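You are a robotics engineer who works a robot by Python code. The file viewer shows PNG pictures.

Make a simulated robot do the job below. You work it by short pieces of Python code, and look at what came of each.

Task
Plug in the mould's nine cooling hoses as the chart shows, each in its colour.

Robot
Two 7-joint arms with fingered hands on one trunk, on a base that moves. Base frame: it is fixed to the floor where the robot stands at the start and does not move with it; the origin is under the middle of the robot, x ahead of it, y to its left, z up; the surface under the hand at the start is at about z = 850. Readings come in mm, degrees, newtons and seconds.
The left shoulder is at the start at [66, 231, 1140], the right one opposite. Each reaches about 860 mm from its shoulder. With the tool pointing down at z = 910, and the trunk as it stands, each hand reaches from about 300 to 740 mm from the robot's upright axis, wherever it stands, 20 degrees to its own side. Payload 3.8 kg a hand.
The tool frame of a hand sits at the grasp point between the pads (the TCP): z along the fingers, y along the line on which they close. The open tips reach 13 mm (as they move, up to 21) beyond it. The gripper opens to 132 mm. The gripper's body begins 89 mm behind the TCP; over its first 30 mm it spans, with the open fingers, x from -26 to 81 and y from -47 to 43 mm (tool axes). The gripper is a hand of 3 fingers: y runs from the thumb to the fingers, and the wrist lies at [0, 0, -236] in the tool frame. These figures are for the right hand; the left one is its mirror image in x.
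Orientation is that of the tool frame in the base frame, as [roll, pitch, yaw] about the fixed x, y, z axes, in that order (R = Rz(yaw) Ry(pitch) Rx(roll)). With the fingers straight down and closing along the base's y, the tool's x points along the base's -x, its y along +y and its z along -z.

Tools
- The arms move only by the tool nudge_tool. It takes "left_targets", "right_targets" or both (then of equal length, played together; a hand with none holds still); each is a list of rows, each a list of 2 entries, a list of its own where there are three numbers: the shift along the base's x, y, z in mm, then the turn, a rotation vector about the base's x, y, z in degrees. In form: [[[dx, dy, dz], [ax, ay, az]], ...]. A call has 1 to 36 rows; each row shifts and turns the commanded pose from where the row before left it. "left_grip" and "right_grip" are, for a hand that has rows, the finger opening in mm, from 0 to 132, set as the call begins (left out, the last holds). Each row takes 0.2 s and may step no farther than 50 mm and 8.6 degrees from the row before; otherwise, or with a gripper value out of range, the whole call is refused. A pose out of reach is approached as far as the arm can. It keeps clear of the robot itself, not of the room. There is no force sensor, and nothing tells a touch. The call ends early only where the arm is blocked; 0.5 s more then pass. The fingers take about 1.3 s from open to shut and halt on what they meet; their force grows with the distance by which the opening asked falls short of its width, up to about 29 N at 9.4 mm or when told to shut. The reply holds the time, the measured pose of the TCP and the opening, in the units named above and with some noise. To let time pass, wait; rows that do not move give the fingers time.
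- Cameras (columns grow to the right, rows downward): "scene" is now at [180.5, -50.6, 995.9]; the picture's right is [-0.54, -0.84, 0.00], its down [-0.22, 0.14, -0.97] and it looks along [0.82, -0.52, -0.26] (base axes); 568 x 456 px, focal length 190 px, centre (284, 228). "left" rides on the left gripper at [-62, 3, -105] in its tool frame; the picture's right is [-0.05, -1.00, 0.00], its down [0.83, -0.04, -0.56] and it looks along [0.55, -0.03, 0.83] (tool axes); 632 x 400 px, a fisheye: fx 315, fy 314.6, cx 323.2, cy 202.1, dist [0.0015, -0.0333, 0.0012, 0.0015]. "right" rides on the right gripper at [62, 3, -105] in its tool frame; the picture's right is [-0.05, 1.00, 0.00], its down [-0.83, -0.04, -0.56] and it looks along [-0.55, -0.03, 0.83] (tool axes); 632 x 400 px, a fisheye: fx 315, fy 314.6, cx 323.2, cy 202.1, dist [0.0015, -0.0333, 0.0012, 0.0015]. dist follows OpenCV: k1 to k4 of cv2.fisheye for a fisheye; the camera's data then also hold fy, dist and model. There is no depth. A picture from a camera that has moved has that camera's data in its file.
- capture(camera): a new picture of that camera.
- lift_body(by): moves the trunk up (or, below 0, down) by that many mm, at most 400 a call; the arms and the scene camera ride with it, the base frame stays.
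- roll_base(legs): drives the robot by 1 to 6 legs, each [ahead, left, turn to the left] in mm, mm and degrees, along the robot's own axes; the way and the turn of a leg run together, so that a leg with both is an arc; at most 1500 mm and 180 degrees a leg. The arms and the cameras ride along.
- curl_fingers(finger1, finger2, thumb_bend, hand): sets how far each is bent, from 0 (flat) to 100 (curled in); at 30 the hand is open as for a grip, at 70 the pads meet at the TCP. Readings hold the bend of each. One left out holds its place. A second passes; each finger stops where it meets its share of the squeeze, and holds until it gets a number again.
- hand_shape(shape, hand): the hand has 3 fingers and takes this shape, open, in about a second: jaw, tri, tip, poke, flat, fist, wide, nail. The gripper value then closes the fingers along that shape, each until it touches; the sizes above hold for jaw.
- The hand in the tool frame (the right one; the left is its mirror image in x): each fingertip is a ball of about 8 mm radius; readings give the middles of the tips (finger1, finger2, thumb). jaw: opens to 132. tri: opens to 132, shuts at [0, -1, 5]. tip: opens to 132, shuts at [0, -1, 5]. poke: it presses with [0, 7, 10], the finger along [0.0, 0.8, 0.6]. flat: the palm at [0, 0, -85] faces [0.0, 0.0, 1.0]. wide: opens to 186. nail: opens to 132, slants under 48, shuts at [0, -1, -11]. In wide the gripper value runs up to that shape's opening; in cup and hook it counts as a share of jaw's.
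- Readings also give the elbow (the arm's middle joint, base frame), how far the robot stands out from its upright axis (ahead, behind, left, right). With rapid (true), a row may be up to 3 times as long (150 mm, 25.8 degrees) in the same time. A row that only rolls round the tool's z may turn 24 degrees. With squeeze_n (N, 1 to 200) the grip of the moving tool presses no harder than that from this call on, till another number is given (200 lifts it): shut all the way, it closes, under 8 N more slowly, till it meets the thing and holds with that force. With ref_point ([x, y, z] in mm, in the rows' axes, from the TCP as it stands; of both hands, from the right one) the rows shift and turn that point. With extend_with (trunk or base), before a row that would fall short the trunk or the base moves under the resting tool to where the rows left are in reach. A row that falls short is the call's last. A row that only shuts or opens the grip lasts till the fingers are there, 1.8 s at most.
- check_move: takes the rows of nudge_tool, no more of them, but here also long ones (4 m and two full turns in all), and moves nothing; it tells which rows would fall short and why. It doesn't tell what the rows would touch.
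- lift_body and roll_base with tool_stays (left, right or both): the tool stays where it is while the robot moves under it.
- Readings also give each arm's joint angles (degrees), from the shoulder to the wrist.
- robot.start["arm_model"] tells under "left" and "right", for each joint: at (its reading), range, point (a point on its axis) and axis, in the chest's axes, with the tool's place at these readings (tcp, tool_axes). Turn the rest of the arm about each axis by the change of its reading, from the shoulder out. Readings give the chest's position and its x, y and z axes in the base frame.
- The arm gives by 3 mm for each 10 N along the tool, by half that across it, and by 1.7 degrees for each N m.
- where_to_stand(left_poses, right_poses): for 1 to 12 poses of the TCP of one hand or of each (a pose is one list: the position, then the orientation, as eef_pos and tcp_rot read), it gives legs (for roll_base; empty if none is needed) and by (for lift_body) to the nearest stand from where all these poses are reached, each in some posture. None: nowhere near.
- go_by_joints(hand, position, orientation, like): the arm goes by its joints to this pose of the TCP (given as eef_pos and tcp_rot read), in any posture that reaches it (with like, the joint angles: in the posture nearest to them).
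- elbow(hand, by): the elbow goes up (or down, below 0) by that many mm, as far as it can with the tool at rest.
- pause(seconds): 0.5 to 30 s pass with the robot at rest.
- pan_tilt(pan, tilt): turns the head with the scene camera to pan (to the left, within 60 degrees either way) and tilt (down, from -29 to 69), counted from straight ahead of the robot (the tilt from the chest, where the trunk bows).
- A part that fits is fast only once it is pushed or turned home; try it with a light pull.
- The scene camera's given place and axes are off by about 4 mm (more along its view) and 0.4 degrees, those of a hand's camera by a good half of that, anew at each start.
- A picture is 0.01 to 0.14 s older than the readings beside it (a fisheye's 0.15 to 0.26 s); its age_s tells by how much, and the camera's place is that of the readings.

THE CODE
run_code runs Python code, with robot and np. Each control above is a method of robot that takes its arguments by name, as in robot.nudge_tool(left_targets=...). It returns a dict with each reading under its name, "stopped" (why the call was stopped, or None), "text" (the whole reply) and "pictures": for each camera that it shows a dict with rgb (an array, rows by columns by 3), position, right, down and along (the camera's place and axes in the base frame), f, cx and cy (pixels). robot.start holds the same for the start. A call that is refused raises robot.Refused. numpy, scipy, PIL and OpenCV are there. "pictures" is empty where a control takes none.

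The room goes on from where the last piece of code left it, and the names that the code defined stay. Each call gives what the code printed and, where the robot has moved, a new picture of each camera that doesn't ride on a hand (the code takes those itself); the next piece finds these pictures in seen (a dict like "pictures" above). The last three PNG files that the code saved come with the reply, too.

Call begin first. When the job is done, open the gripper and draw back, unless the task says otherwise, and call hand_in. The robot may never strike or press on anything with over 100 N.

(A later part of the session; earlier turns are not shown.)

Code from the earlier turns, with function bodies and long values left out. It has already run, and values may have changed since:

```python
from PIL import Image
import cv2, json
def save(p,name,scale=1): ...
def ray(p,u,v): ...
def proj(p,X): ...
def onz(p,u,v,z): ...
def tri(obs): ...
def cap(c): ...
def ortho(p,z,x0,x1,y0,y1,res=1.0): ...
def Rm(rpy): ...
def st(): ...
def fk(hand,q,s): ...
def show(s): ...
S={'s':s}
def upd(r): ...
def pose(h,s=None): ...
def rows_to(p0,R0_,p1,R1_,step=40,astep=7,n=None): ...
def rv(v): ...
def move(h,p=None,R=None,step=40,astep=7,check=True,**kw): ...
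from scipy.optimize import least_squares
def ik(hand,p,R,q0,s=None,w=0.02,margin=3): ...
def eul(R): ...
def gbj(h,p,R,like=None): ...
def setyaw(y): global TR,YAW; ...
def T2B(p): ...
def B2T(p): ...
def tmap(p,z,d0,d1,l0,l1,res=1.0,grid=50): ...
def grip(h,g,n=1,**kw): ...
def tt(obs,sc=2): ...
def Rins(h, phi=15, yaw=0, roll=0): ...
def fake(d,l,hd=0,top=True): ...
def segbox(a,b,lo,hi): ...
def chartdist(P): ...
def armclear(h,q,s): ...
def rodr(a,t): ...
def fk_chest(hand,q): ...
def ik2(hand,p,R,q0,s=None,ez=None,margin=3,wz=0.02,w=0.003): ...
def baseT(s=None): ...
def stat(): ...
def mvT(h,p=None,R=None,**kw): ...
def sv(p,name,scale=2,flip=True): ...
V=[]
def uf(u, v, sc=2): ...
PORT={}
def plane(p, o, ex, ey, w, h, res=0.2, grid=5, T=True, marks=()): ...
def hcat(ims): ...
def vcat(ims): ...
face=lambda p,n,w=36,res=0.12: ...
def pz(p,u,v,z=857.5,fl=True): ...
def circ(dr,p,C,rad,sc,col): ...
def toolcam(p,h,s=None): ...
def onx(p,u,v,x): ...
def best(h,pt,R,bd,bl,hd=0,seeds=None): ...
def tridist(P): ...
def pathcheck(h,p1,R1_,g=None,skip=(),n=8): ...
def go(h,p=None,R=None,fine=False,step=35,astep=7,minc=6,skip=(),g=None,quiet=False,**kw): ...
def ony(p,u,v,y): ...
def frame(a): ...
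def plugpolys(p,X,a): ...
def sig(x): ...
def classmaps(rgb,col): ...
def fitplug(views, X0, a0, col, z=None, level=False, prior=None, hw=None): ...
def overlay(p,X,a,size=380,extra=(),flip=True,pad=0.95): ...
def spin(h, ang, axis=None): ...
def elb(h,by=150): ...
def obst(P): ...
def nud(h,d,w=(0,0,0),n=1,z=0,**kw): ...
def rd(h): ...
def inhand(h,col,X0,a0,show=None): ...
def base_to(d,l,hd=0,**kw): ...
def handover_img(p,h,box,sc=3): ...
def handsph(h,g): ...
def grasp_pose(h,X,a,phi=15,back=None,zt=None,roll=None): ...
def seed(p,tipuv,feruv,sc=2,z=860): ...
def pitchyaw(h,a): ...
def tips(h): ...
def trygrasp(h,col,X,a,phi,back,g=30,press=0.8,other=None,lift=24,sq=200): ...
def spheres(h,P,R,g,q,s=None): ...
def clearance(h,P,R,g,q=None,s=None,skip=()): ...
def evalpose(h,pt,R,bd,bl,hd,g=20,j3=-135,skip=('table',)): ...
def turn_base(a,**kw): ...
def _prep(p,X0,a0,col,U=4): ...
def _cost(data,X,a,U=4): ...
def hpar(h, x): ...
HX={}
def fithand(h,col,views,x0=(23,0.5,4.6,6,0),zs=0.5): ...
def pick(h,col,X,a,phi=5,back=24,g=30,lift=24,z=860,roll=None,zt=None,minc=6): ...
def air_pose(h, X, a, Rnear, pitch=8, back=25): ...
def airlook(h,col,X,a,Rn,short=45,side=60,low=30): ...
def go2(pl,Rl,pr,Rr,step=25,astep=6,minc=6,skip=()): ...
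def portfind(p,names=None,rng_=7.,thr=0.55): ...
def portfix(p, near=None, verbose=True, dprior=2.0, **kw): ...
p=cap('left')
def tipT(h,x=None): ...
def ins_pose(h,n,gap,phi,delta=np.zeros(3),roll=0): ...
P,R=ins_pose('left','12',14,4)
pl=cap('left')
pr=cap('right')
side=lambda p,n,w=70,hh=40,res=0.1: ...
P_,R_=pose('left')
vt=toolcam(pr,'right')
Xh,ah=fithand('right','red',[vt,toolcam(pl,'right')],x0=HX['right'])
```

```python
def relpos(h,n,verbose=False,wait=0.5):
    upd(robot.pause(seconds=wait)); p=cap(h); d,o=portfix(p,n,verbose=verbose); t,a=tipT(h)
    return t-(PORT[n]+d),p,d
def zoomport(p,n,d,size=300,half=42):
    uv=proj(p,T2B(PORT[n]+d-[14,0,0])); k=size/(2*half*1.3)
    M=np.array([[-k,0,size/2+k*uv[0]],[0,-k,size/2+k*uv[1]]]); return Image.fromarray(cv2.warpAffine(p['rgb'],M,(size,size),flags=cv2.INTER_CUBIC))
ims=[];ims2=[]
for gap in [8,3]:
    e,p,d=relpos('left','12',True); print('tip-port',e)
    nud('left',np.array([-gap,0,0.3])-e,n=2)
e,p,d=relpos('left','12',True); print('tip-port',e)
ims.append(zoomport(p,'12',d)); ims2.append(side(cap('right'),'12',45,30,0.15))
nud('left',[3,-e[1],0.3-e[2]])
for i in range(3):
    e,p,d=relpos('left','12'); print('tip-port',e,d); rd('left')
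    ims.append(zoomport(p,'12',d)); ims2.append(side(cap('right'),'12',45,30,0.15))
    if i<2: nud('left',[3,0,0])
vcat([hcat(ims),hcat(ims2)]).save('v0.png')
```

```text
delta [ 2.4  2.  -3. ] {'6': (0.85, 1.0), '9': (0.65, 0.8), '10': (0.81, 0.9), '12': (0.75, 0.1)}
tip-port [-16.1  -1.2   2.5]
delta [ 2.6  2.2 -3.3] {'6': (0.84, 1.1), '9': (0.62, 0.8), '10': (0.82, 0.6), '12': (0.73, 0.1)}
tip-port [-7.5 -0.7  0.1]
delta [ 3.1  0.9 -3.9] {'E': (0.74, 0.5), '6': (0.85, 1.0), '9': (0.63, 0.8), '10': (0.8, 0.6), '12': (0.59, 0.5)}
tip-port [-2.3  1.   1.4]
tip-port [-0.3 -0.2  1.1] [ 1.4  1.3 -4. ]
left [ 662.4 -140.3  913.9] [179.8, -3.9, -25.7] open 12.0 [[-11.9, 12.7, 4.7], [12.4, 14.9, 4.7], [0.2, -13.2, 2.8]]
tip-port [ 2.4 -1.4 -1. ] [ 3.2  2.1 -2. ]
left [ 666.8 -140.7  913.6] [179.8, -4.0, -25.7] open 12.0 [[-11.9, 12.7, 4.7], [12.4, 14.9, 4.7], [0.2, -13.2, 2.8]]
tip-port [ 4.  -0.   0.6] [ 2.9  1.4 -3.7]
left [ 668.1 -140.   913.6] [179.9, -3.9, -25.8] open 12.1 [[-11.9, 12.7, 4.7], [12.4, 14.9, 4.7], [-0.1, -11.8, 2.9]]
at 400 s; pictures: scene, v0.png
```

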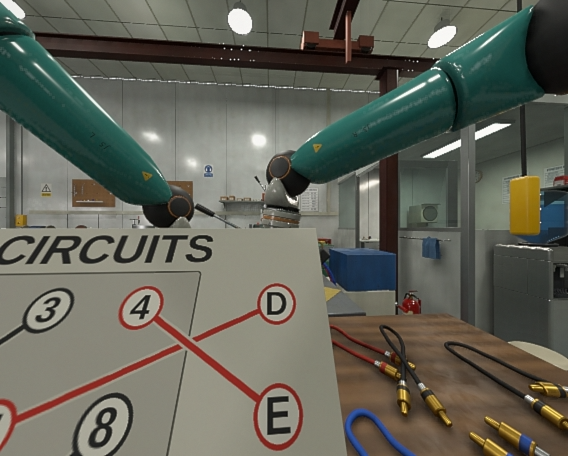

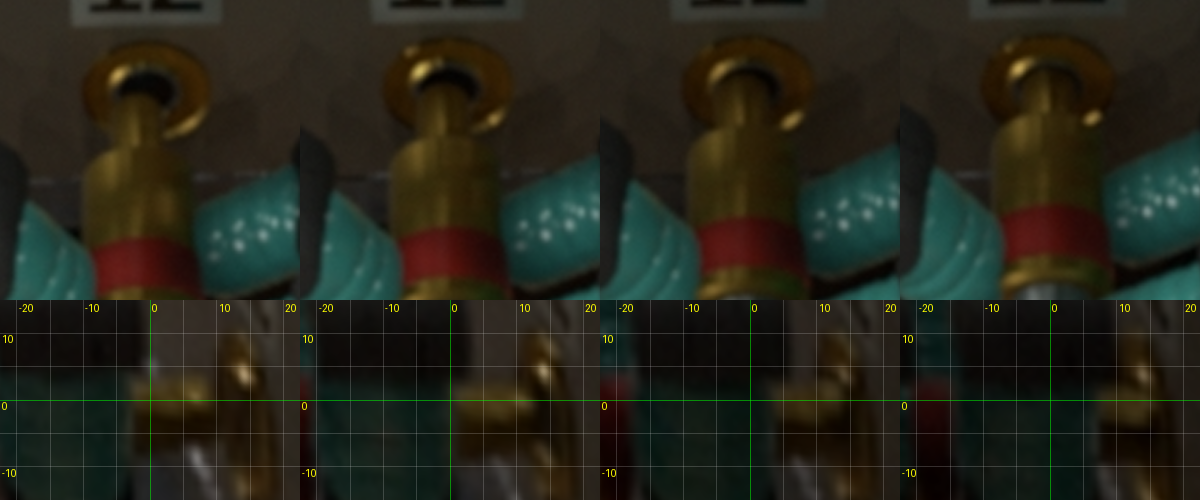

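```python
ims=[];ims2=[]
for i in range(4):
    nud('left',[3,0,0.6],[0,-0.5,0])
    e,p,d=relpos('left','12'); print('tip-port',e,d); rd('left')
    ims.append(zoomport(p,'12',d)); ims2.append(side(cap('right'),'12',45,30,0.15))
vcat([hcat(ims),hcat(ims2)]).save('v0.png')
```

```text
tip-port [ 5.9  0.1 -0.6] [ 2.6  1.9 -2.3]
left [ 669.8 -139.5  913.6] [179.8, -4.2, -25.7] open 12.1 [[-11.9, 12.7, 4.7], [12.4, 14.9, 4.7], [-0.1, -11.8, 2.9]]
tip-port [ 6.8 -0.4 -0. ] [ 3.3  1.4 -3.4]
left [ 671.3 -140.4  913.1] [179.7, -4.2, -25.7] open 12.1 [[-11.9, 12.7, 4.7], [12.4, 14.9, 4.7], [-0.1, -11.8, 2.9]]
tip-port [10.5 -0.7  1.6] [ 2.4  0.9 -3.3]
left [ 674.1 -141.3  914.5] [179.7, -4.7, -25.6] open 12.0 [[-11.9, 12.7, 4.7], [12.4, 14.9, 4.7], [-0.1, -11.8, 2.9]]
tip-port [10.4 -1.4  2.3] [ 2.7  1.7 -3.7]
left [ 674.4 -141.1  914.6] [180.0, -5.0, -25.6] open 11.9 [[-11.9, 12.7, 4.7], [12.4, 14.9, 4.7], [-0.1, -11.8, 2.9]]
at 405 s; pictures: scene, v0.png
```

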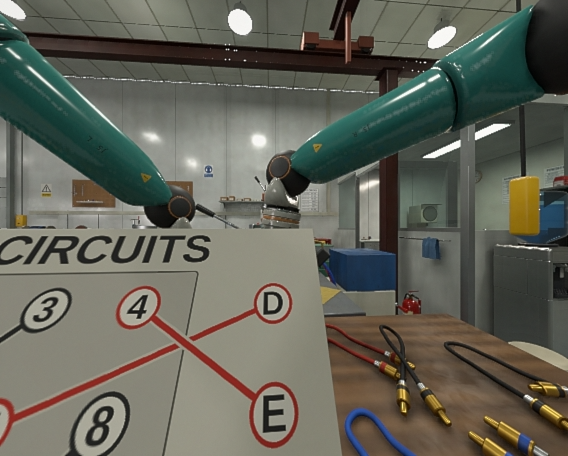

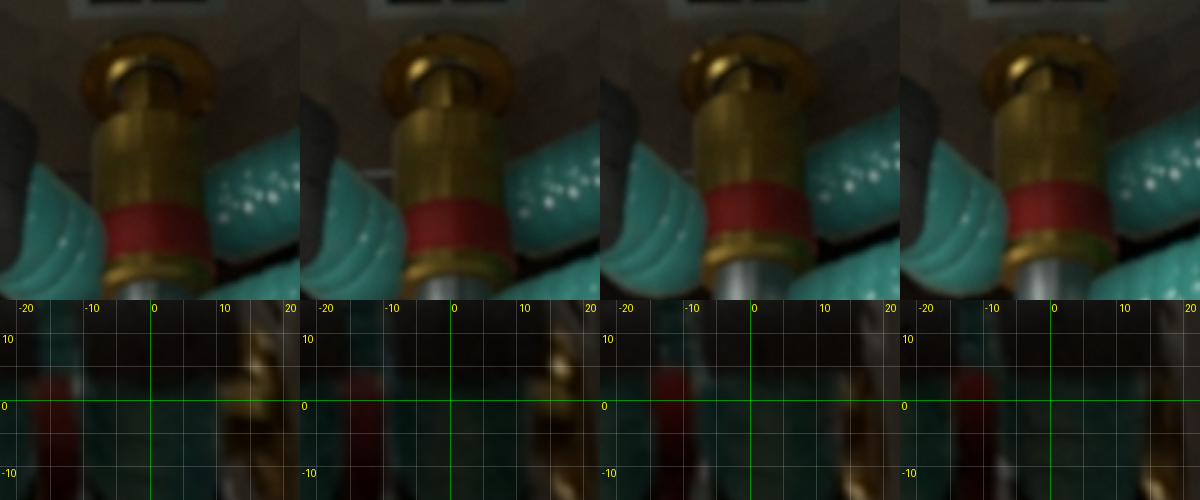

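```python
pr=cap('right'); pl=cap('left')
HXold=HX['left'].copy()
vt=toolcam(pl,'left'); Xh,ah=hpar('left',HXold)
o1=overlay(vt,Xh,ah,500)
im=Image.fromarray(pr['rgb'][::-1,::-1][0:200,200:400]).resize((700,700),Image.LANCZOS)
hcat([o1,im]).save('v0.png')
print(clearance('left',*pose('left'),12,S['s']['left_joint angles'],S['s'],('table',))[:5])
```

```text
[(-5.6, 'mould', 'box'), (2.7, 'top', 'neck'), (24.7, 'red', 'mj'), (25.1, 'bplate', 'tip'), (62.5, 'redb', 'tip')]
at 405 s; pictures: v0.png
```

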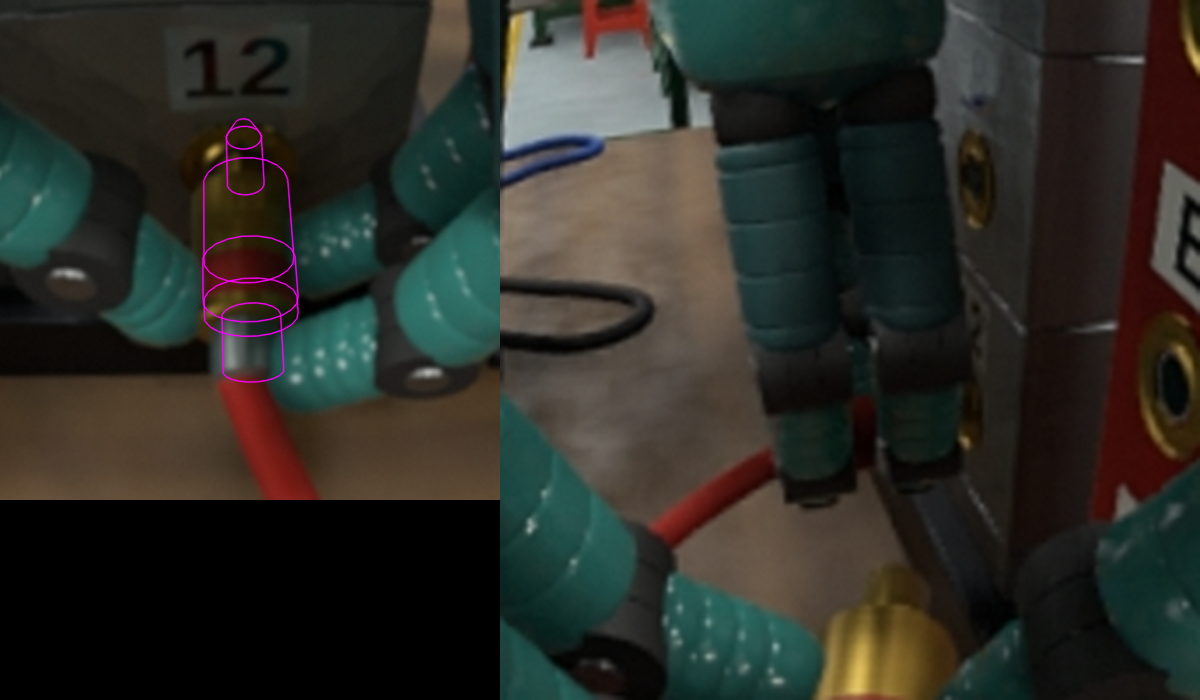

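```python
ims=[]
def look(h,n,tag=''):
    e,p,d=relpos(h,n); P_,R_=pose(h); g_=B2T(P_+R_@np.array([0,-0.5,4.6]))-(PORT[n]+d)
    print(tag,'grasp pt - port',g_,'lean %.1f'%np.degrees(np.arcsin(B2T(R_[:,2])[0])),'open',S['s'][h+'_opening'],S['s'][h+'_fingertips']); ims.append(zoomport(p,n,d,half=48)); return g_,p,d
nud('left',[-5,0,0]); look('left','12','unloaded')
grip('left',0,n=3,squeeze_n=4); look('left','12','soft')
nud('left',[0,0,0],[0,-1.5,0],n=2); g_,p,d=look('left','12','leaned')
grip('left',0,n=3,squeeze_n=200); look('left','12','firm')
hcat(ims).save('v0.png')
```

```text
unloaded grasp pt - port [-31.2  -2.2  -1.1] lean 5.3 open 11.9 [[-11.9, 12.7, 4.7], [12.4, 14.9, 4.7], [-0.1, -11.8, 2.9]]
soft grasp pt - port [-29.8  -1.2  -1.9] lean 5.6 open 11.7 [[-12.9, 14.4, 6.1], [11.9, 15.0, 6.2], [-0.4, -14.3, 4.2]]
leaned grasp pt - port [-28.9  -1.5  -1. ] lean 7.3 open 11.1 [[-12.9, 14.4, 6.1], [12.3, 16.5, 5.4], [-0.4, -14.3, 4.2]]
firm grasp pt - port [-28.8  -1.5  -1.5] lean 7.3 open 11.3 [[-11.6, 14.3, 4.7], [11.4, 15.4, 5.2], [0.0, -11.8, 2.9]]
at 411 s; pictures: scene, v0.png
```

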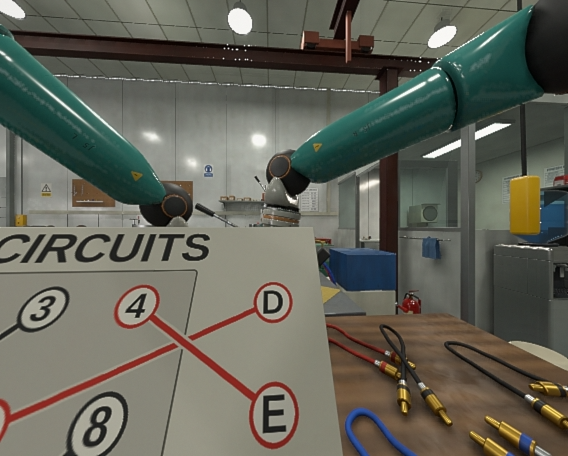

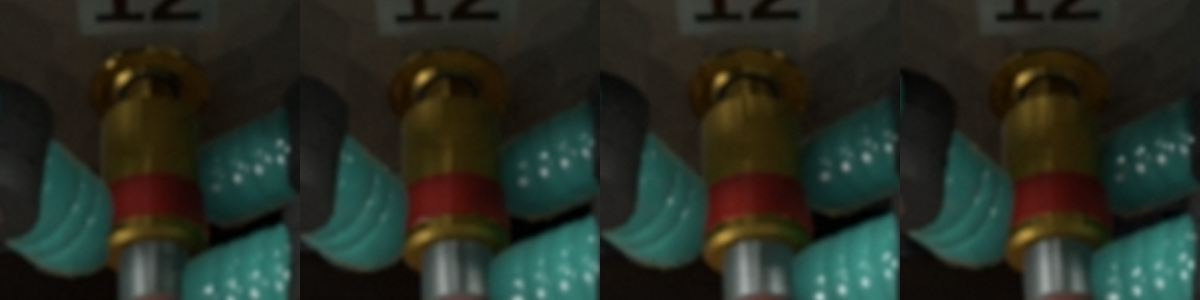

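```python
ims=[]
nud('left',[1,1.5,1.5]); look('left','12','centred')
for i in range(3):
    nud('left',[2.5,0,0]); look('left','12','push')
hcat(ims).save('v0.png')
```

```text
centred grasp pt - port [-29.1  -0.2  -2. ] lean 7.0 open 11.6 [[-11.6, 14.3, 4.7], [11.4, 15.4, 5.2], [0.0, -11.8, 2.9]]
push grasp pt - port [-28.1  -1.8  -2.9] lean 6.9 open 11.7 [[-11.6, 14.3, 4.7], [11.4, 15.4, 5.2], [0.0, -11.8, 2.9]]
push grasp pt - port [-28.7   0.7  -1.9] lean 6.6 open 11.7 [[-11.6, 14.3, 4.7], [11.4, 15.4, 5.2], [0.0, -11.8, 2.9]]
push grasp pt - port [-28.2  -0.3  -1.4] lean 6.6 open 11.7 [[-11.6, 14.3, 4.7], [11.4, 15.4, 5.2], [0.0, -11.8, 2.9]]
at 415 s; pictures: scene, v0.png
```

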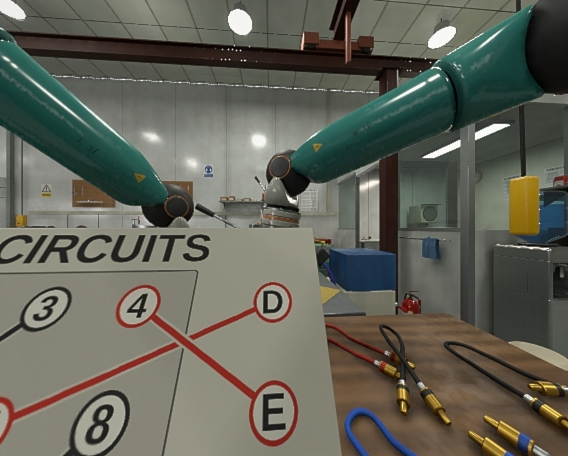

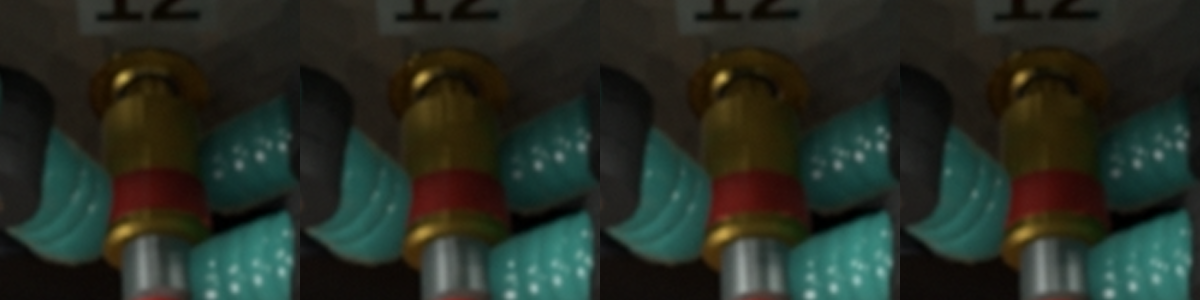

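```python
ims=[]
nud('left',[-6,0,0],n=2); look('left','12','unload')
for i in range(3):
    nud('left',[-2,0,0]); look('left','12','pull'); rd('left')
hcat(ims).save('v0.png')
```

```text
unload grasp pt - port [-26.8  -0.6  -1.2] lean 6.9 open 11.7 [[-11.6, 14.3, 4.7], [11.4, 15.2, 6.2], [0.0, -11.8, 2.9]]
pull grasp pt - port [-28.   -0.8  -1.6] lean 7.1 open 11.7 [[-11.6, 14.3, 4.7], [11.4, 15.2, 6.2], [0.0, -11.8, 2.9]]
left [ 675.8 -140.1  916.2] [-179.8, -7.1, -25.7] open 11.7 [[-11.6, 14.3, 4.7], [11.4, 15.2, 6.2], [0.0, -11.8, 2.9]]
pull grasp pt - port [-28.1  -0.6  -1.5] lean 7.2 open 11.7 [[-11.6, 14.3, 4.7], [11.4, 15.2, 6.2], [0.0, -11.8, 2.9]]
left [ 675.7 -140.1  916.3] [180.0, -7.2, -25.8] open 11.7 [[-11.6, 14.3, 4.7], [11.4, 15.2, 6.2], [0.0, -11.8, 2.9]]
pull grasp pt - port [-29.5   1.   -1. ] lean 7.3 open 11.6 [[-11.6, 14.3, 4.7], [11.4, 15.2, 6.2], [0.0, -11.8, 2.9]]
left [ 674.8 -139.8  916.6] [180.0, -7.3, -25.8] open 11.6 [[-11.6, 14.3, 4.7], [11.4, 15.2, 6.2], [0.0, -11.8, 2.9]]
at 418 s; pictures: scene, v0.png
```

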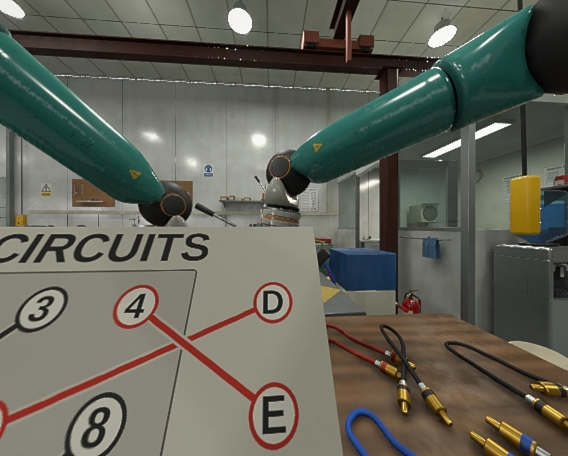

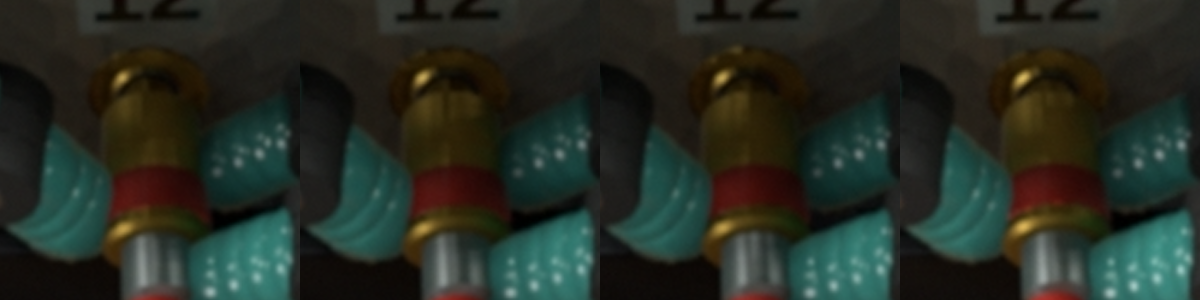

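```python
ims=[]
for i in range(3):
    nud('left',[-2,0,0]); look('left','12','pull'); rd('left')
hcat(ims).save('v0.png')
```

```text
pull grasp pt - port [-28.7   0.4   0.2] lean 7.4 open 11.6 [[-11.6, 14.3, 4.7], [11.4, 15.2, 6.2], [0.0, -11.8, 2.9]]
left [ 674.7 -139.7  917.7] [180.0, -7.4, -25.9] open 11.6 [[-11.6, 14.3, 4.7], [11.4, 15.2, 6.2], [0.0, -11.8, 2.9]]
pull grasp pt - port [-33.1  -0.5  -1.1] lean 7.3 open 11.6 [[-11.6, 14.3, 4.7], [11.4, 15.2, 6.2], [0.0, -11.8, 2.9]]
left [ 670.2 -140.4  916. ] [-179.9, -7.3, -25.7] open 11.6 [[-11.6, 14.3, 4.7], [11.4, 15.2, 6.2], [0.0, -11.8, 2.9]]
pull grasp pt - port [-35.6  -0.3  -0.6] lean 7.3 open 11.6 [[-11.6, 14.3, 4.7], [11.4, 15.2, 6.2], [0.0, -11.8, 2.9]]
left [ 667.2 -139.6  917.4] [-180.0, -7.3, -25.7] open 11.6 [[-11.6, 14.3, 4.7], [11.4, 15.2, 6.2], [0.0, -11.8, 2.9]]
at 421 s; pictures: scene, v0.png
```

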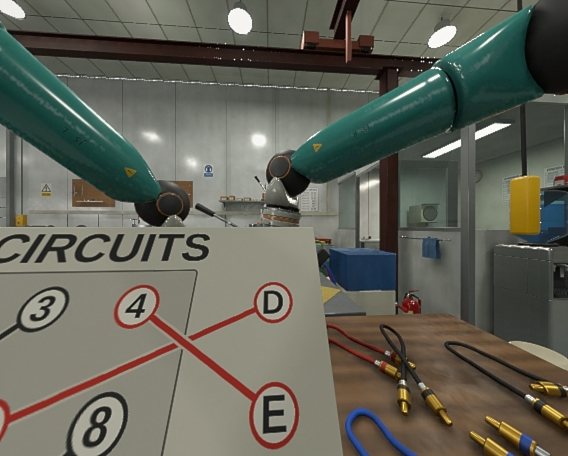

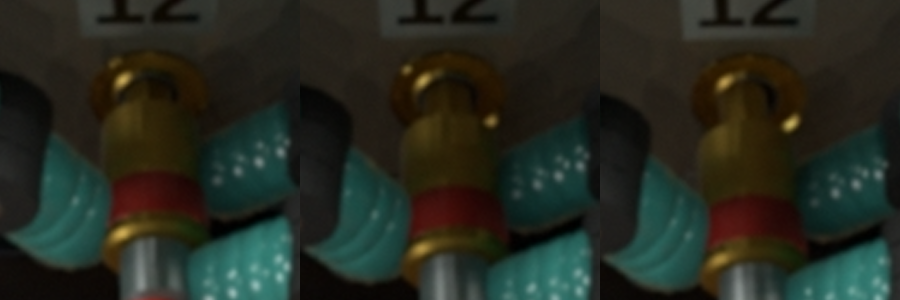

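```python
ims=[]
go('right',[660,-300,1050],Rins('right',15,82),step=20,minc=3)
for i in range(4):
    nud('left',[3,0,0]); look('left','12','push'); rd('left')
pr=cap('right'); sv(pr,'r.png',2)
```

```text
right T [ 658.6 -298.6 1050.8] err [-1.4  1.4  0.8] ang 0.3 q [113  42 -93  77 -60  69  62] open 15.3 clr (38.3, 'red', 'dj') path 38.3
push grasp pt - port [-34.7  -0.9  -0.1] lean 7.2 open 11.7 [[-11.6, 14.3, 4.7], [11.4, 15.2, 6.2], [0.0, -11.8, 2.9]]
left [ 668.9 -140.2  916.7] [-180.0, -7.2, -25.6] open 11.7 [[-11.6, 14.3, 4.7], [11.4, 15.2, 6.2], [0.0, -11.8, 2.9]]
push grasp pt - port [-34.5  -0.   -0.6] lean 7.0 open 11.7 [[-11.6, 14.3, 4.7], [11.4, 15.2, 6.2], [0.0, -11.8, 2.9]]
left [ 669.1 -139.8  916.8] [-179.9, -7.0, -25.7] open 11.7 [[-11.6, 14.3, 4.7], [11.4, 15.2, 6.2], [0.0, -11.8, 2.9]]
push grasp pt - port [-35.   -0.9  -1.2] lean 6.6 open 11.6 [[-11.6, 14.3, 4.7], [11.7, 15.1, 5.6], [0.0, -11.8, 2.9]]
left [ 669.5 -140.4  916.4] [-179.7, -6.6, -25.6] open 11.6 [[-11.6, 14.3, 4.7], [11.7, 15.1, 5.6], [0.0, -11.8, 2.9]]
push grasp pt - port [-27.1  -1.7   0.1] lean 6.7 open 11.6 [[-11.6, 14.3, 4.7], [12.7, 14.8, 5.6], [0.0, -11.8, 2.9]]
left [ 676.4 -140.5  917.3] [-179.9, -6.7, -25.8] open 11.6 [[-11.6, 14.3, 4.7], [12.7, 14.8, 5.6], [0.0, -11.8, 2.9]]
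at 427 s; pictures: scene, r.png
```

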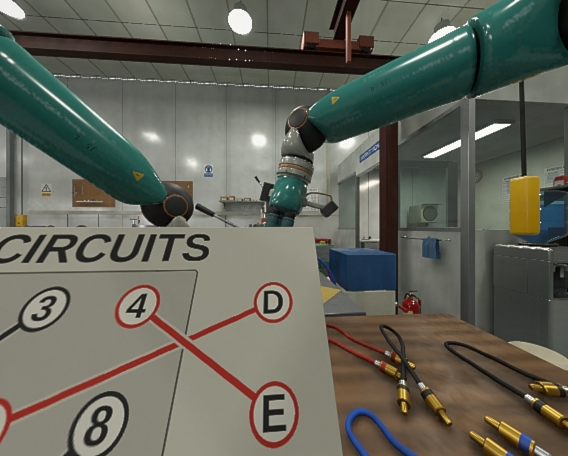

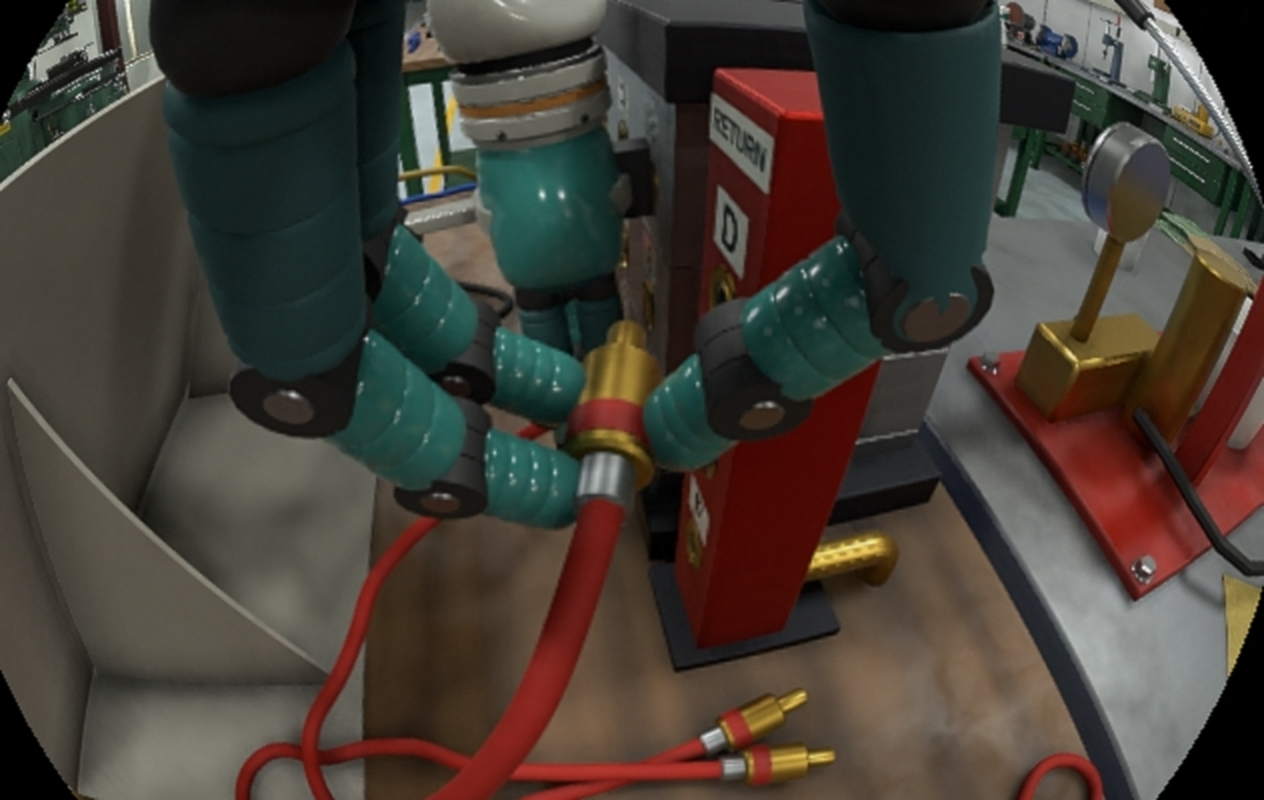

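```python
hcat([plane(pr,[702,l_,1040],[1,0,0],[0,0,1],120,140,0.22,10) for l_ in [-150]]+[plane(pr,[702,-174,1040],[1,0,0],[0,0,1],120,140,0.22,10)]).save('v0.png')
print(portfix(pr,'D'))
```

```text
no sockets
(array([0., 0., 0.]), {})
at 427 s; pictures: v0.png
```

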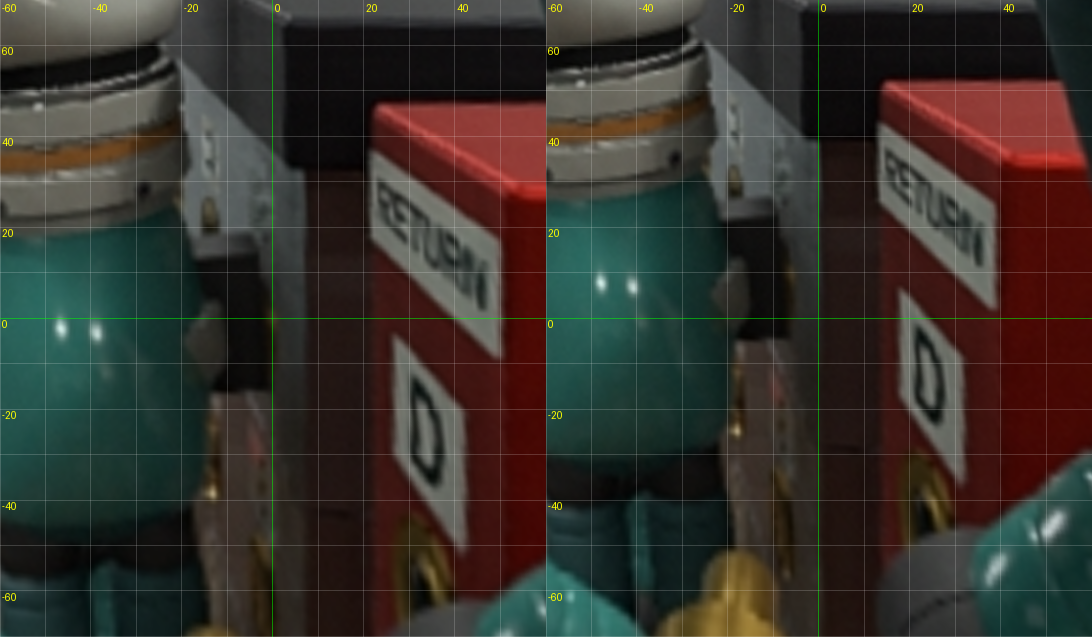

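```python
ims=[]
def lean(h,deg,n=4):
    P_,R_=pose(h); return nud(h,[0,0,0],[0,-deg,0],n=n,ref_point=list(map(float,R_@np.array([0,0,4.6]))))
nud('left',[-1.5,0,0]); grip('left',0,n=3,squeeze_n=4); look('left','12','soft')
lean('left',4.5); look('left','12','leaned')
grip('left',0,n=3,squeeze_n=200); g_,p,d=look('left','12','firm')
for i in range(3):
    nud('left',[2.5,0,0]); look('left','12','push'); rd('left')
vcat([hcat(ims[:3]),hcat(ims[3:])]).save('v0.png')
```

```text
soft grasp pt - port [-27.8  -0.6  -0.9] lean 7.1 open 11.5 [[-11.7, 14.6, 5.9], [12.6, 15.7, 6.4], [-0.4, -14.2, 4.4]]
leaned grasp pt - port [-27.4  -1.6   0.7] lean 11.5 open 11.0 [[-11.6, 14.7, 4.6], [12.6, 15.7, 6.4], [0.8, -14.5, 4.6]]
firm grasp pt - port [-27.4  -1.3   0.5] lean 11.5 open 11.0 [[-11.6, 14.7, 4.6], [12.6, 15.7, 6.4], [-0.4, -11.5, 2.7]]
push grasp pt - port [-27.8  -2.2  -0.5] lean 11.3 open 11.0 [[-11.6, 14.7, 4.6], [12.6, 15.7, 6.4], [-0.4, -11.5, 2.7]]
left [ 676.2 -140.5  917. ] [-179.5, -11.3, -25.7] open 11.0 [[-11.6, 14.7, 4.6], [12.6, 15.7, 6.4], [-0.4, -11.5, 2.7]]
push grasp pt - port [-28.2  -1.6  -0.7] lean 11.3 open 11.2 [[-11.6, 14.7, 4.6], [12.6, 15.7, 6.4], [-0.4, -11.5, 2.7]]
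left [ 675.7 -139.9  916.6] [-179.5, -11.3, -25.9] open 11.2 [[-11.6, 14.7, 4.6], [12.6, 15.7, 6.4], [-0.4, -11.5, 2.7]]
push grasp pt - port [-27.3  -1.4  -1. ] lean 10.9 open 11.7 [[-11.6, 14.7, 4.6], [12.6, 15.7, 6.4], [-0.4, -11.5, 2.7]]
left [ 676.3 -139.9  916.2] [-179.4, -10.9, -25.8] open 11.7 [[-11.6, 14.7, 4.6], [12.6, 15.7, 6.4], [-0.4, -11.5, 2.7]]
at 434 s; pictures: scene, v0.png
```

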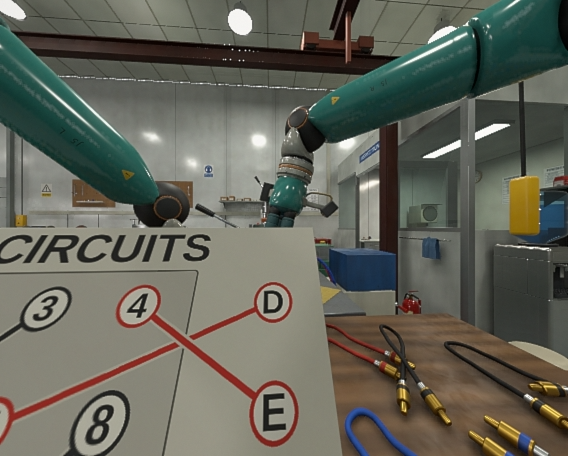

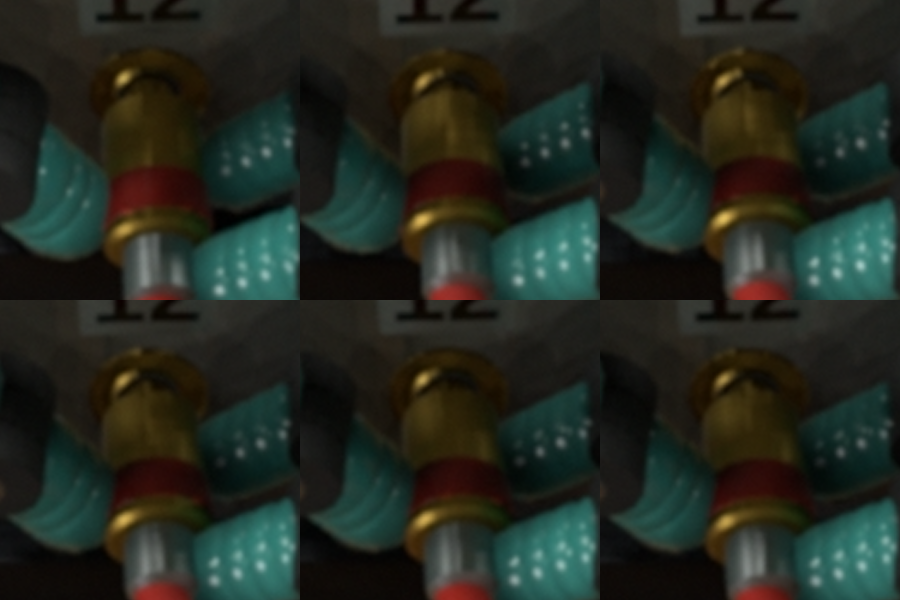

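```python
nud('left',[-7,0,0],n=2); look('left','12','unloaded')
grip('left',30,n=3)
nud('left',[-22,0,8],n=4)
go('right',[655,-295,975],Rins('right',10,82),step=20,minc=3)
upd(robot.pause(seconds=0.7))
pr=cap('right'); pl=cap('left'); d,_=portfix(pl,'12')
X=T2B(PORT['12']+d-[4,0,0]); a=T2B([1,0,0])
hcat([zoomport(pl,'12',d,450,48),side(pr,'12',70,45,0.1)]).save('v0.png')
```

```text
unloaded grasp pt - port [-27.2  -0.8  -0.3] lean 11.6 open 11.4 [[-11.6, 14.7, 4.6], [12.6, 15.7, 6.4], [-0.4, -11.5, 2.7]]
right T [ 654.7 -297.1  975.8] err [-0.3 -2.1  0.8] ang 0.4 q [109  36 -99  76 -64  65  64] open 15.3 clr (37.0, 'red', 'dj') path 34.8
delta [ 2.7  1.1 -5.4] {'6': (0.84, 0.5), '8': (0.9, 0.1), '9': (0.65, 0.8), '10': (0.71, 0.7)}
at 441 s; pictures: scene, v0.png
```

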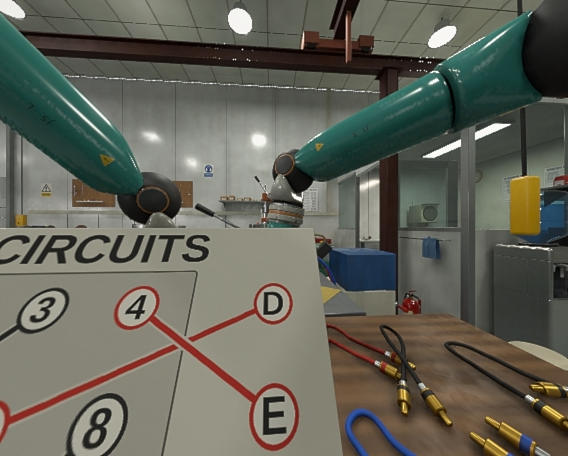

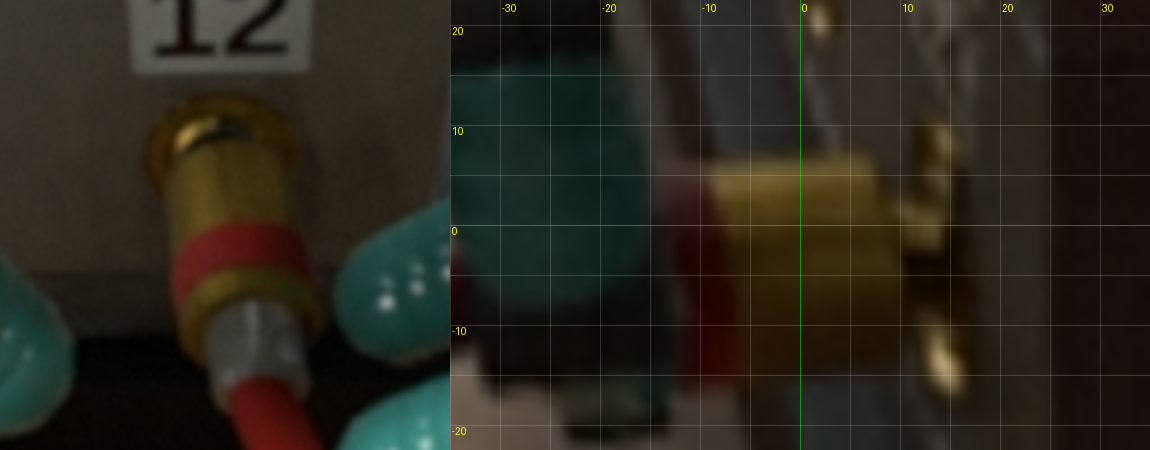

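```python
ims=[]
def gpose(h,n,dist,phi,d,yaw=0,dy=0):
    R=Rins(h,phi,yaw); return PORT[n]+d-[dist,0,0]+[0,dy,0]-B2T(R@np.array([0,-0.5,4.6])),R
dL=np.array([2.7,1.4,-3.6])
P,R=gpose('left','12',27,9,dL,dy=-1)
go('left',P,R,step=8,fine=True,minc=-5,skip=('table',)); look('left','12','open')
grip('left',0,n=3,squeeze_n=5); look('left','12','pinched')
nud('left',[-4,0,0],n=4); look('left','12','pull 4')
nud('left',[-4,0,0],n=4); look('left','12','pull 8')
hcat(ims).save('v0.png')
```

```text
left T [ 676.3 -140.9  917.1] err [-0.6  0.2  0.2] ang 0.3 q [ 118   41 -128   85  -61   45  139] open 29.3 clr (0.0, 'mould', 'box') path -0.4
open grasp pt - port [-27.   -1.2   0.9] lean 8.9 open 29.3 [[-12.2, 22.7, 4.5], [11.6, 23.2, 6.1], [-0.1, -24.1, 3.9]]
pinched grasp pt - port [-26.   -1.7   1.6] lean 8.9 open 13.8 [[-12.0, 17.2, 5.2], [12.1, 18.4, 4.9], [-0.5, -13.2, 3.5]]
pull 4 grasp pt - port [-28.7  -0.7  -2. ] lean 9.0 open 13.9 [[-12.3, 15.9, 4.9], [12.1, 18.4, 4.9], [-0.5, -13.2, 3.5]]
pull 8 grasp pt - port [-31.7  -1.9  -1.3] lean 9.0 open 12.3 [[-12.2, 16.2, 5.7], [12.1, 18.4, 4.9], [-0.5, -13.2, 3.5]]
at 448 s; pictures: scene, v0.png
```

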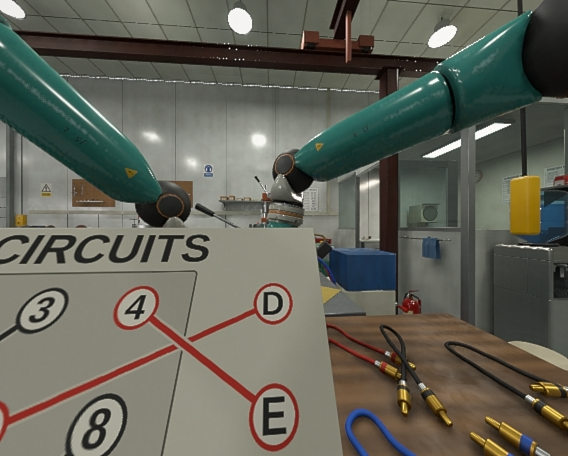

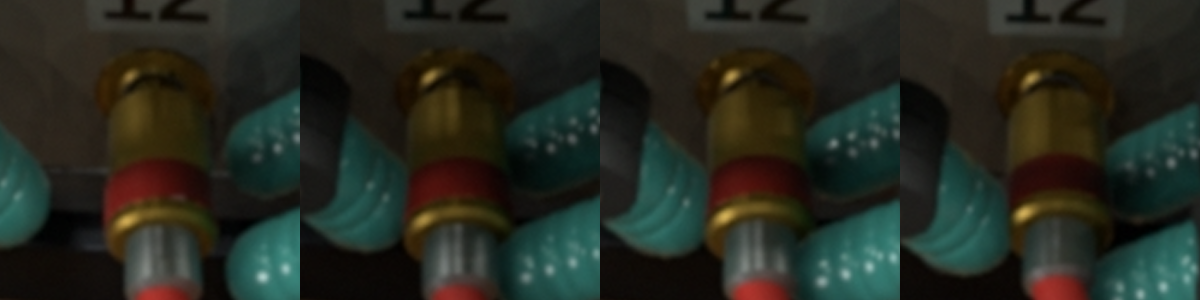

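```python
ims=[]
grip('left',26,n=2,squeeze_n=200)
P,R=gpose('left','12',28.5,10,dL,dy=-0.3)
go('left',P+[0,0,-0.5],R,step=8,fine=True,minc=-5,skip=('table',)); look('left','12','open')
grip('left',0,n=3); g_,p,d=look('left','12','gripped')
p0=B2T(pose('left')[0]); cmd=0
def logp(tag):
    s=S['s']; P_,R_=pose('left'); print(tag,'cmd',cmd,'moved',B2T(P_)-p0,'lean %.1f'%np.degrees(np.arcsin(B2T(R_[:,2])[0])),'chest',B2T(s['chest position']),'open',s['left_opening'])
logp('0')
for i in range(4):
    nud('left',[2,0,0],z=1); cmd+=2; logp('push')
look('left','12')
for w in [[0,1.2,0],[0,-2.4,0],[0,1.2,1.2],[0,0,-2.4],[0,0,1.2]]:
    nud('left',w,z=1); logp('wiggle')
look('left','12')
hcat(ims).save('v0.png')
```

```text
left T [ 675.5 -140.5  916.4] err [ 0.1 -0.1 -0. ] ang 0.2 q [ 119   40 -129   87  -63   44  142] open 25.1 clr (3.2, 'mould', 'box') path 3.2
open grasp pt - port [-28.2  -1.5  -0.9] lean 10.1 open 25.1 [[-11.5, 21.1, 6.3], [11.6, 20.5, 5.3], [0.0, -22.2, 4.5]]
gripped grasp pt - port [-27.8  -0.7  -1.7] lean 10.1 open 13.0 [[-12.8, 12.1, 5.5], [12.0, 15.9, 5.2], [0.4, -10.1, 2.1]]
0 cmd 0 moved [0. 0. 0.] lean 10.1 chest [ 114.9 -293.  1182.3] open 13.0
push cmd 2 moved [ 0.1 -0.2 -0.2] lean 10.0 chest [ 114.6 -293.7 1183.2] open 13.1
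push cmd 4 moved [ 0.6  0.6 -0.8] lean 9.8 chest [ 113.7 -292.4 1183.8] open 13.0
push cmd 6 moved [ 1.   0.6 -1.1] lean 9.7 chest [ 113.3 -292.4 1183.8] open 13.1
push cmd 8 moved [ 1.1  0.6 -1. ] lean 9.6 chest [ 113.9 -293.9 1183.3] open 13.1
 grasp pt - port [-28.4  -1.5  -2.9] lean 9.6 open 13.1 [[-12.8, 12.1, 5.5], [11.4, 15.5, 4.5], [0.4, -10.1, 2.1]]
wiggle cmd 8 moved [-0.1 -0.4 -1.6] lean 9.6 chest [ 113.8 -294.  1183.3] open 13.0
wiggle cmd 8 moved [-0.3 -0.9 -0.3] lean 9.4 chest [ 113.8 -293.6 1183.3] open 13.0
wiggle cmd 8 moved [-0.4 -0.8  0. ] lean 9.5 chest [ 114.1 -293.7 1183.3] open 13.0
wiggle cmd 8 moved [-0.3 -0.6 -0.7] lean 9.5 chest [ 113.9 -293.9 1183.4] open 13.0
wiggle cmd 8 moved [-0.3 -0.7 -0.4] lean 9.5 chest [ 114.1 -293.7 1183.3] open 13.0
 grasp pt - port [-28.   -2.2  -2. ] lean 9.5 open 13.0 [[-12.8, 12.1, 5.5], [11.4, 15.5, 4.5], [-0.3, -11.5, 2.9]]
at 460 s; pictures: scene, v0.png
```

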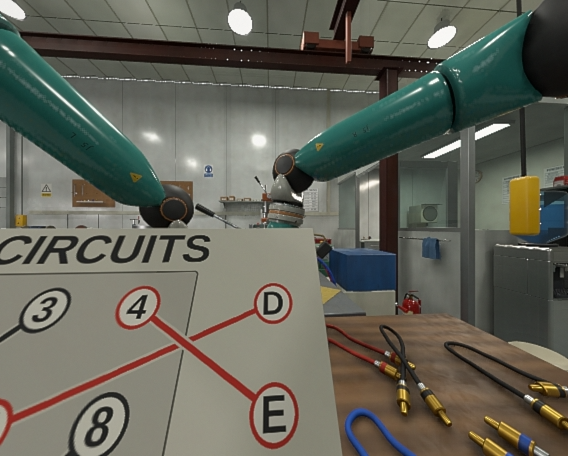

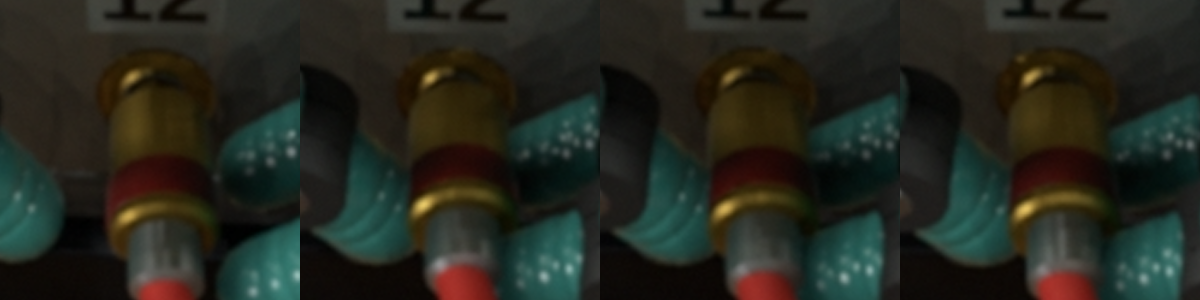

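```python
nud('left',[-7.5,0,0],n=3); grip('left',30,n=3)
nud('left',[-25,0,15],n=4)
go('left',[635,-120,1050],Rins('left',8,0),step=25)
go('left',[640,-40,1100],Rins('left',8,-20),step=25)
go('right',[630,-280,1000],Rins('right',11,40),step=20)
go('right',[632,-236,963],Rins('right',11,5),step=20); elb('right')
upd(robot.pause(seconds=0.7))
p=cap('right'); d,_=portfix(p,'F'); vt=toolcam(p,'right'); Xh,ah=fithand('right','red',[vt],x0=HX['right'])
overlay(vt,Xh,ah,400).save('v0.png'); sv(p,'r.png',1.5)
```

```text
left T [ 636.9 -117.3 1050.7] err [1.9 2.7 0.7] ang 0.2 q [ 133   53 -126   95  -56   58  136] open 30.7 clr (37.7, 'top', 'md') path 24.5
left T [ 640.4  -41.1 1100.4] err [ 0.4 -1.1  0.4] ang 0.6 q [ 132   66 -122   91  -55   68  105] open 30.7 clr (31.7, 'top', 'dj') path 32.1
right T [ 630.1 -280.6  997.6] err [ 0.1 -0.6 -2.4] ang 0.5 q [ 120   36 -107   88  -66   57  118] open 14.4 clr (45.6, 'chart', 'cam') path 38.0
right T [ 631.  -235.1  963. ] err [-1.   0.9  0. ] ang 0.2 q [ 122   22 -113   80  -65   56  158] open 14.0 clr (23.5, 'rib', 'cam') path 22.7
right elbow [ 403.2 -394.2 1373. ] q [ 139    9 -141   79  -22   39  134] None
delta [-0.4 -0.   0.3] {'3': (0.84, 1.1), 'E': (0.87, 0.1), '6': (0.75, 0.5), '7': (0.75, 0.3), '10': (0.69, 0.2)}
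right in hand: back 21.2 y 0.6 z 4.6 pitch 14.2 yaw -7.7 f -9.7
at 472 s; pictures: scene, v0.png, r.png
```

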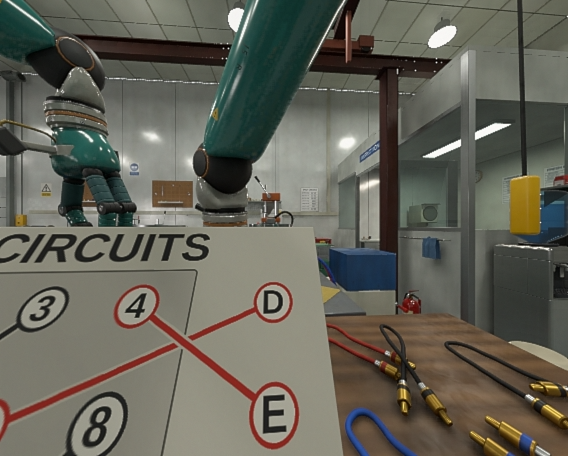

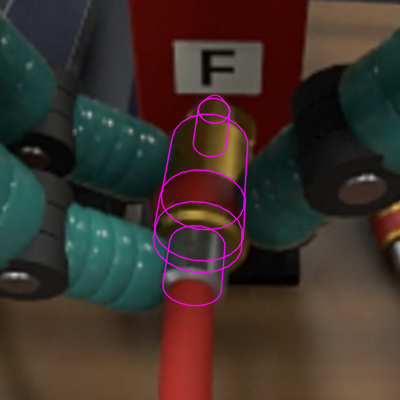

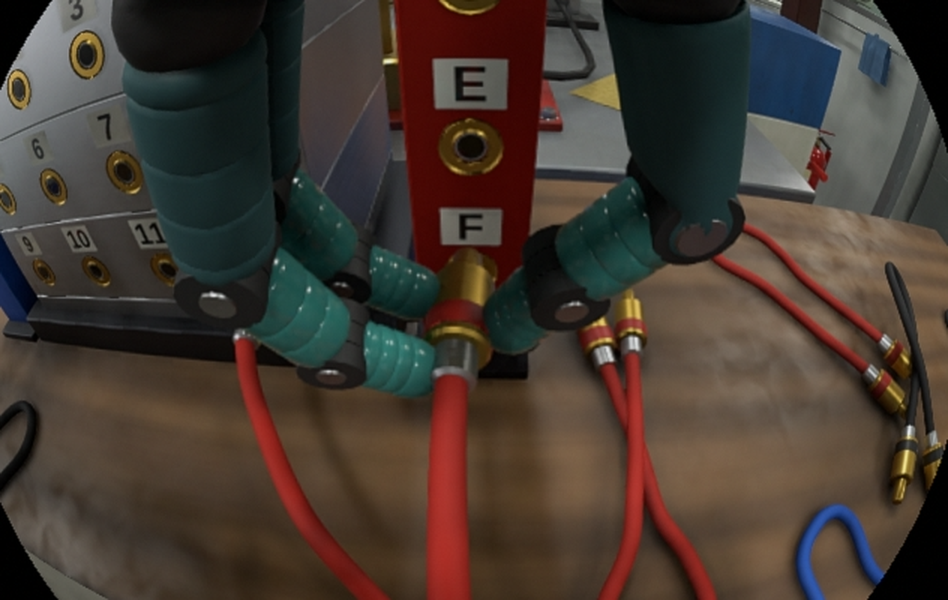

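```python
HX['right']=np.array([20,0.6,4.8,12.5,-8])
P,R=ins_pose('right','F',17,12.5)
go('right',P,R,step=15,fine=True,skip=('table',),minc=3); elb('right')
go('left',[630,-60,1060],Rins('left',10,-78),step=25,g=70)
go('left',[625,-75,985],Rins('left',10,-75),step=25)
upd(robot.pause(seconds=0.7))
pr=cap('right'); pl=cap('left'); d,_=portfix(pr,'F'); vt=toolcam(pr,'right'); Xh,ah=fithand('right','red',[vt],x0=HX['right'])
print(tipT('right')[0]-PORT['F']-d,tipT('right')[1]*100)
sideL=lambda p,n,w=70,hh=40,res=0.1: plane(p,PORT[n]-[15,0,0],[1,0,0],[0,0,1],w,hh,res)
hcat([overlay(vt,Xh,ah,400),side(pl,'F',80,40)]).save('v0.png'); sv(pl,'l.png',1.5)
```

```text
right T [ 649.5 -236.8  920.4] err [ 0.4 -0.1 -0.3] ang 0.2 q [ 131    9 -139   76  -33   37  137] open 13.0 clr (31.1, 'rib', 'cam') path 24.2
right elbow [ 426.  -400.4 1339.3] q [ 131    9 -139   76  -33   37  137] None
Traceback (most recent call last):
  File "code82", line 5, in <module>
    go('left',[630,-60,1060],Rins('left',10,-78),step=25,g=70)
    ~~^^^^^^^^^^^^^^^^^^^^^^^^^^^^^^^^^^^^^^^^^^^^^^^^^^^^^^^^
  File "code26", line 51, in go
    if w[0]<minc: raise RuntimeError('too near: %s'%(w,))
                  ^^^^^^^^^^^^^^^^^^^^^^^^^^^^^^^^^^^^^^^
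RuntimeError: too near: (1.9, 'top', 'mj', np.float64(1.0))
at 474 s; pictures: scene
```

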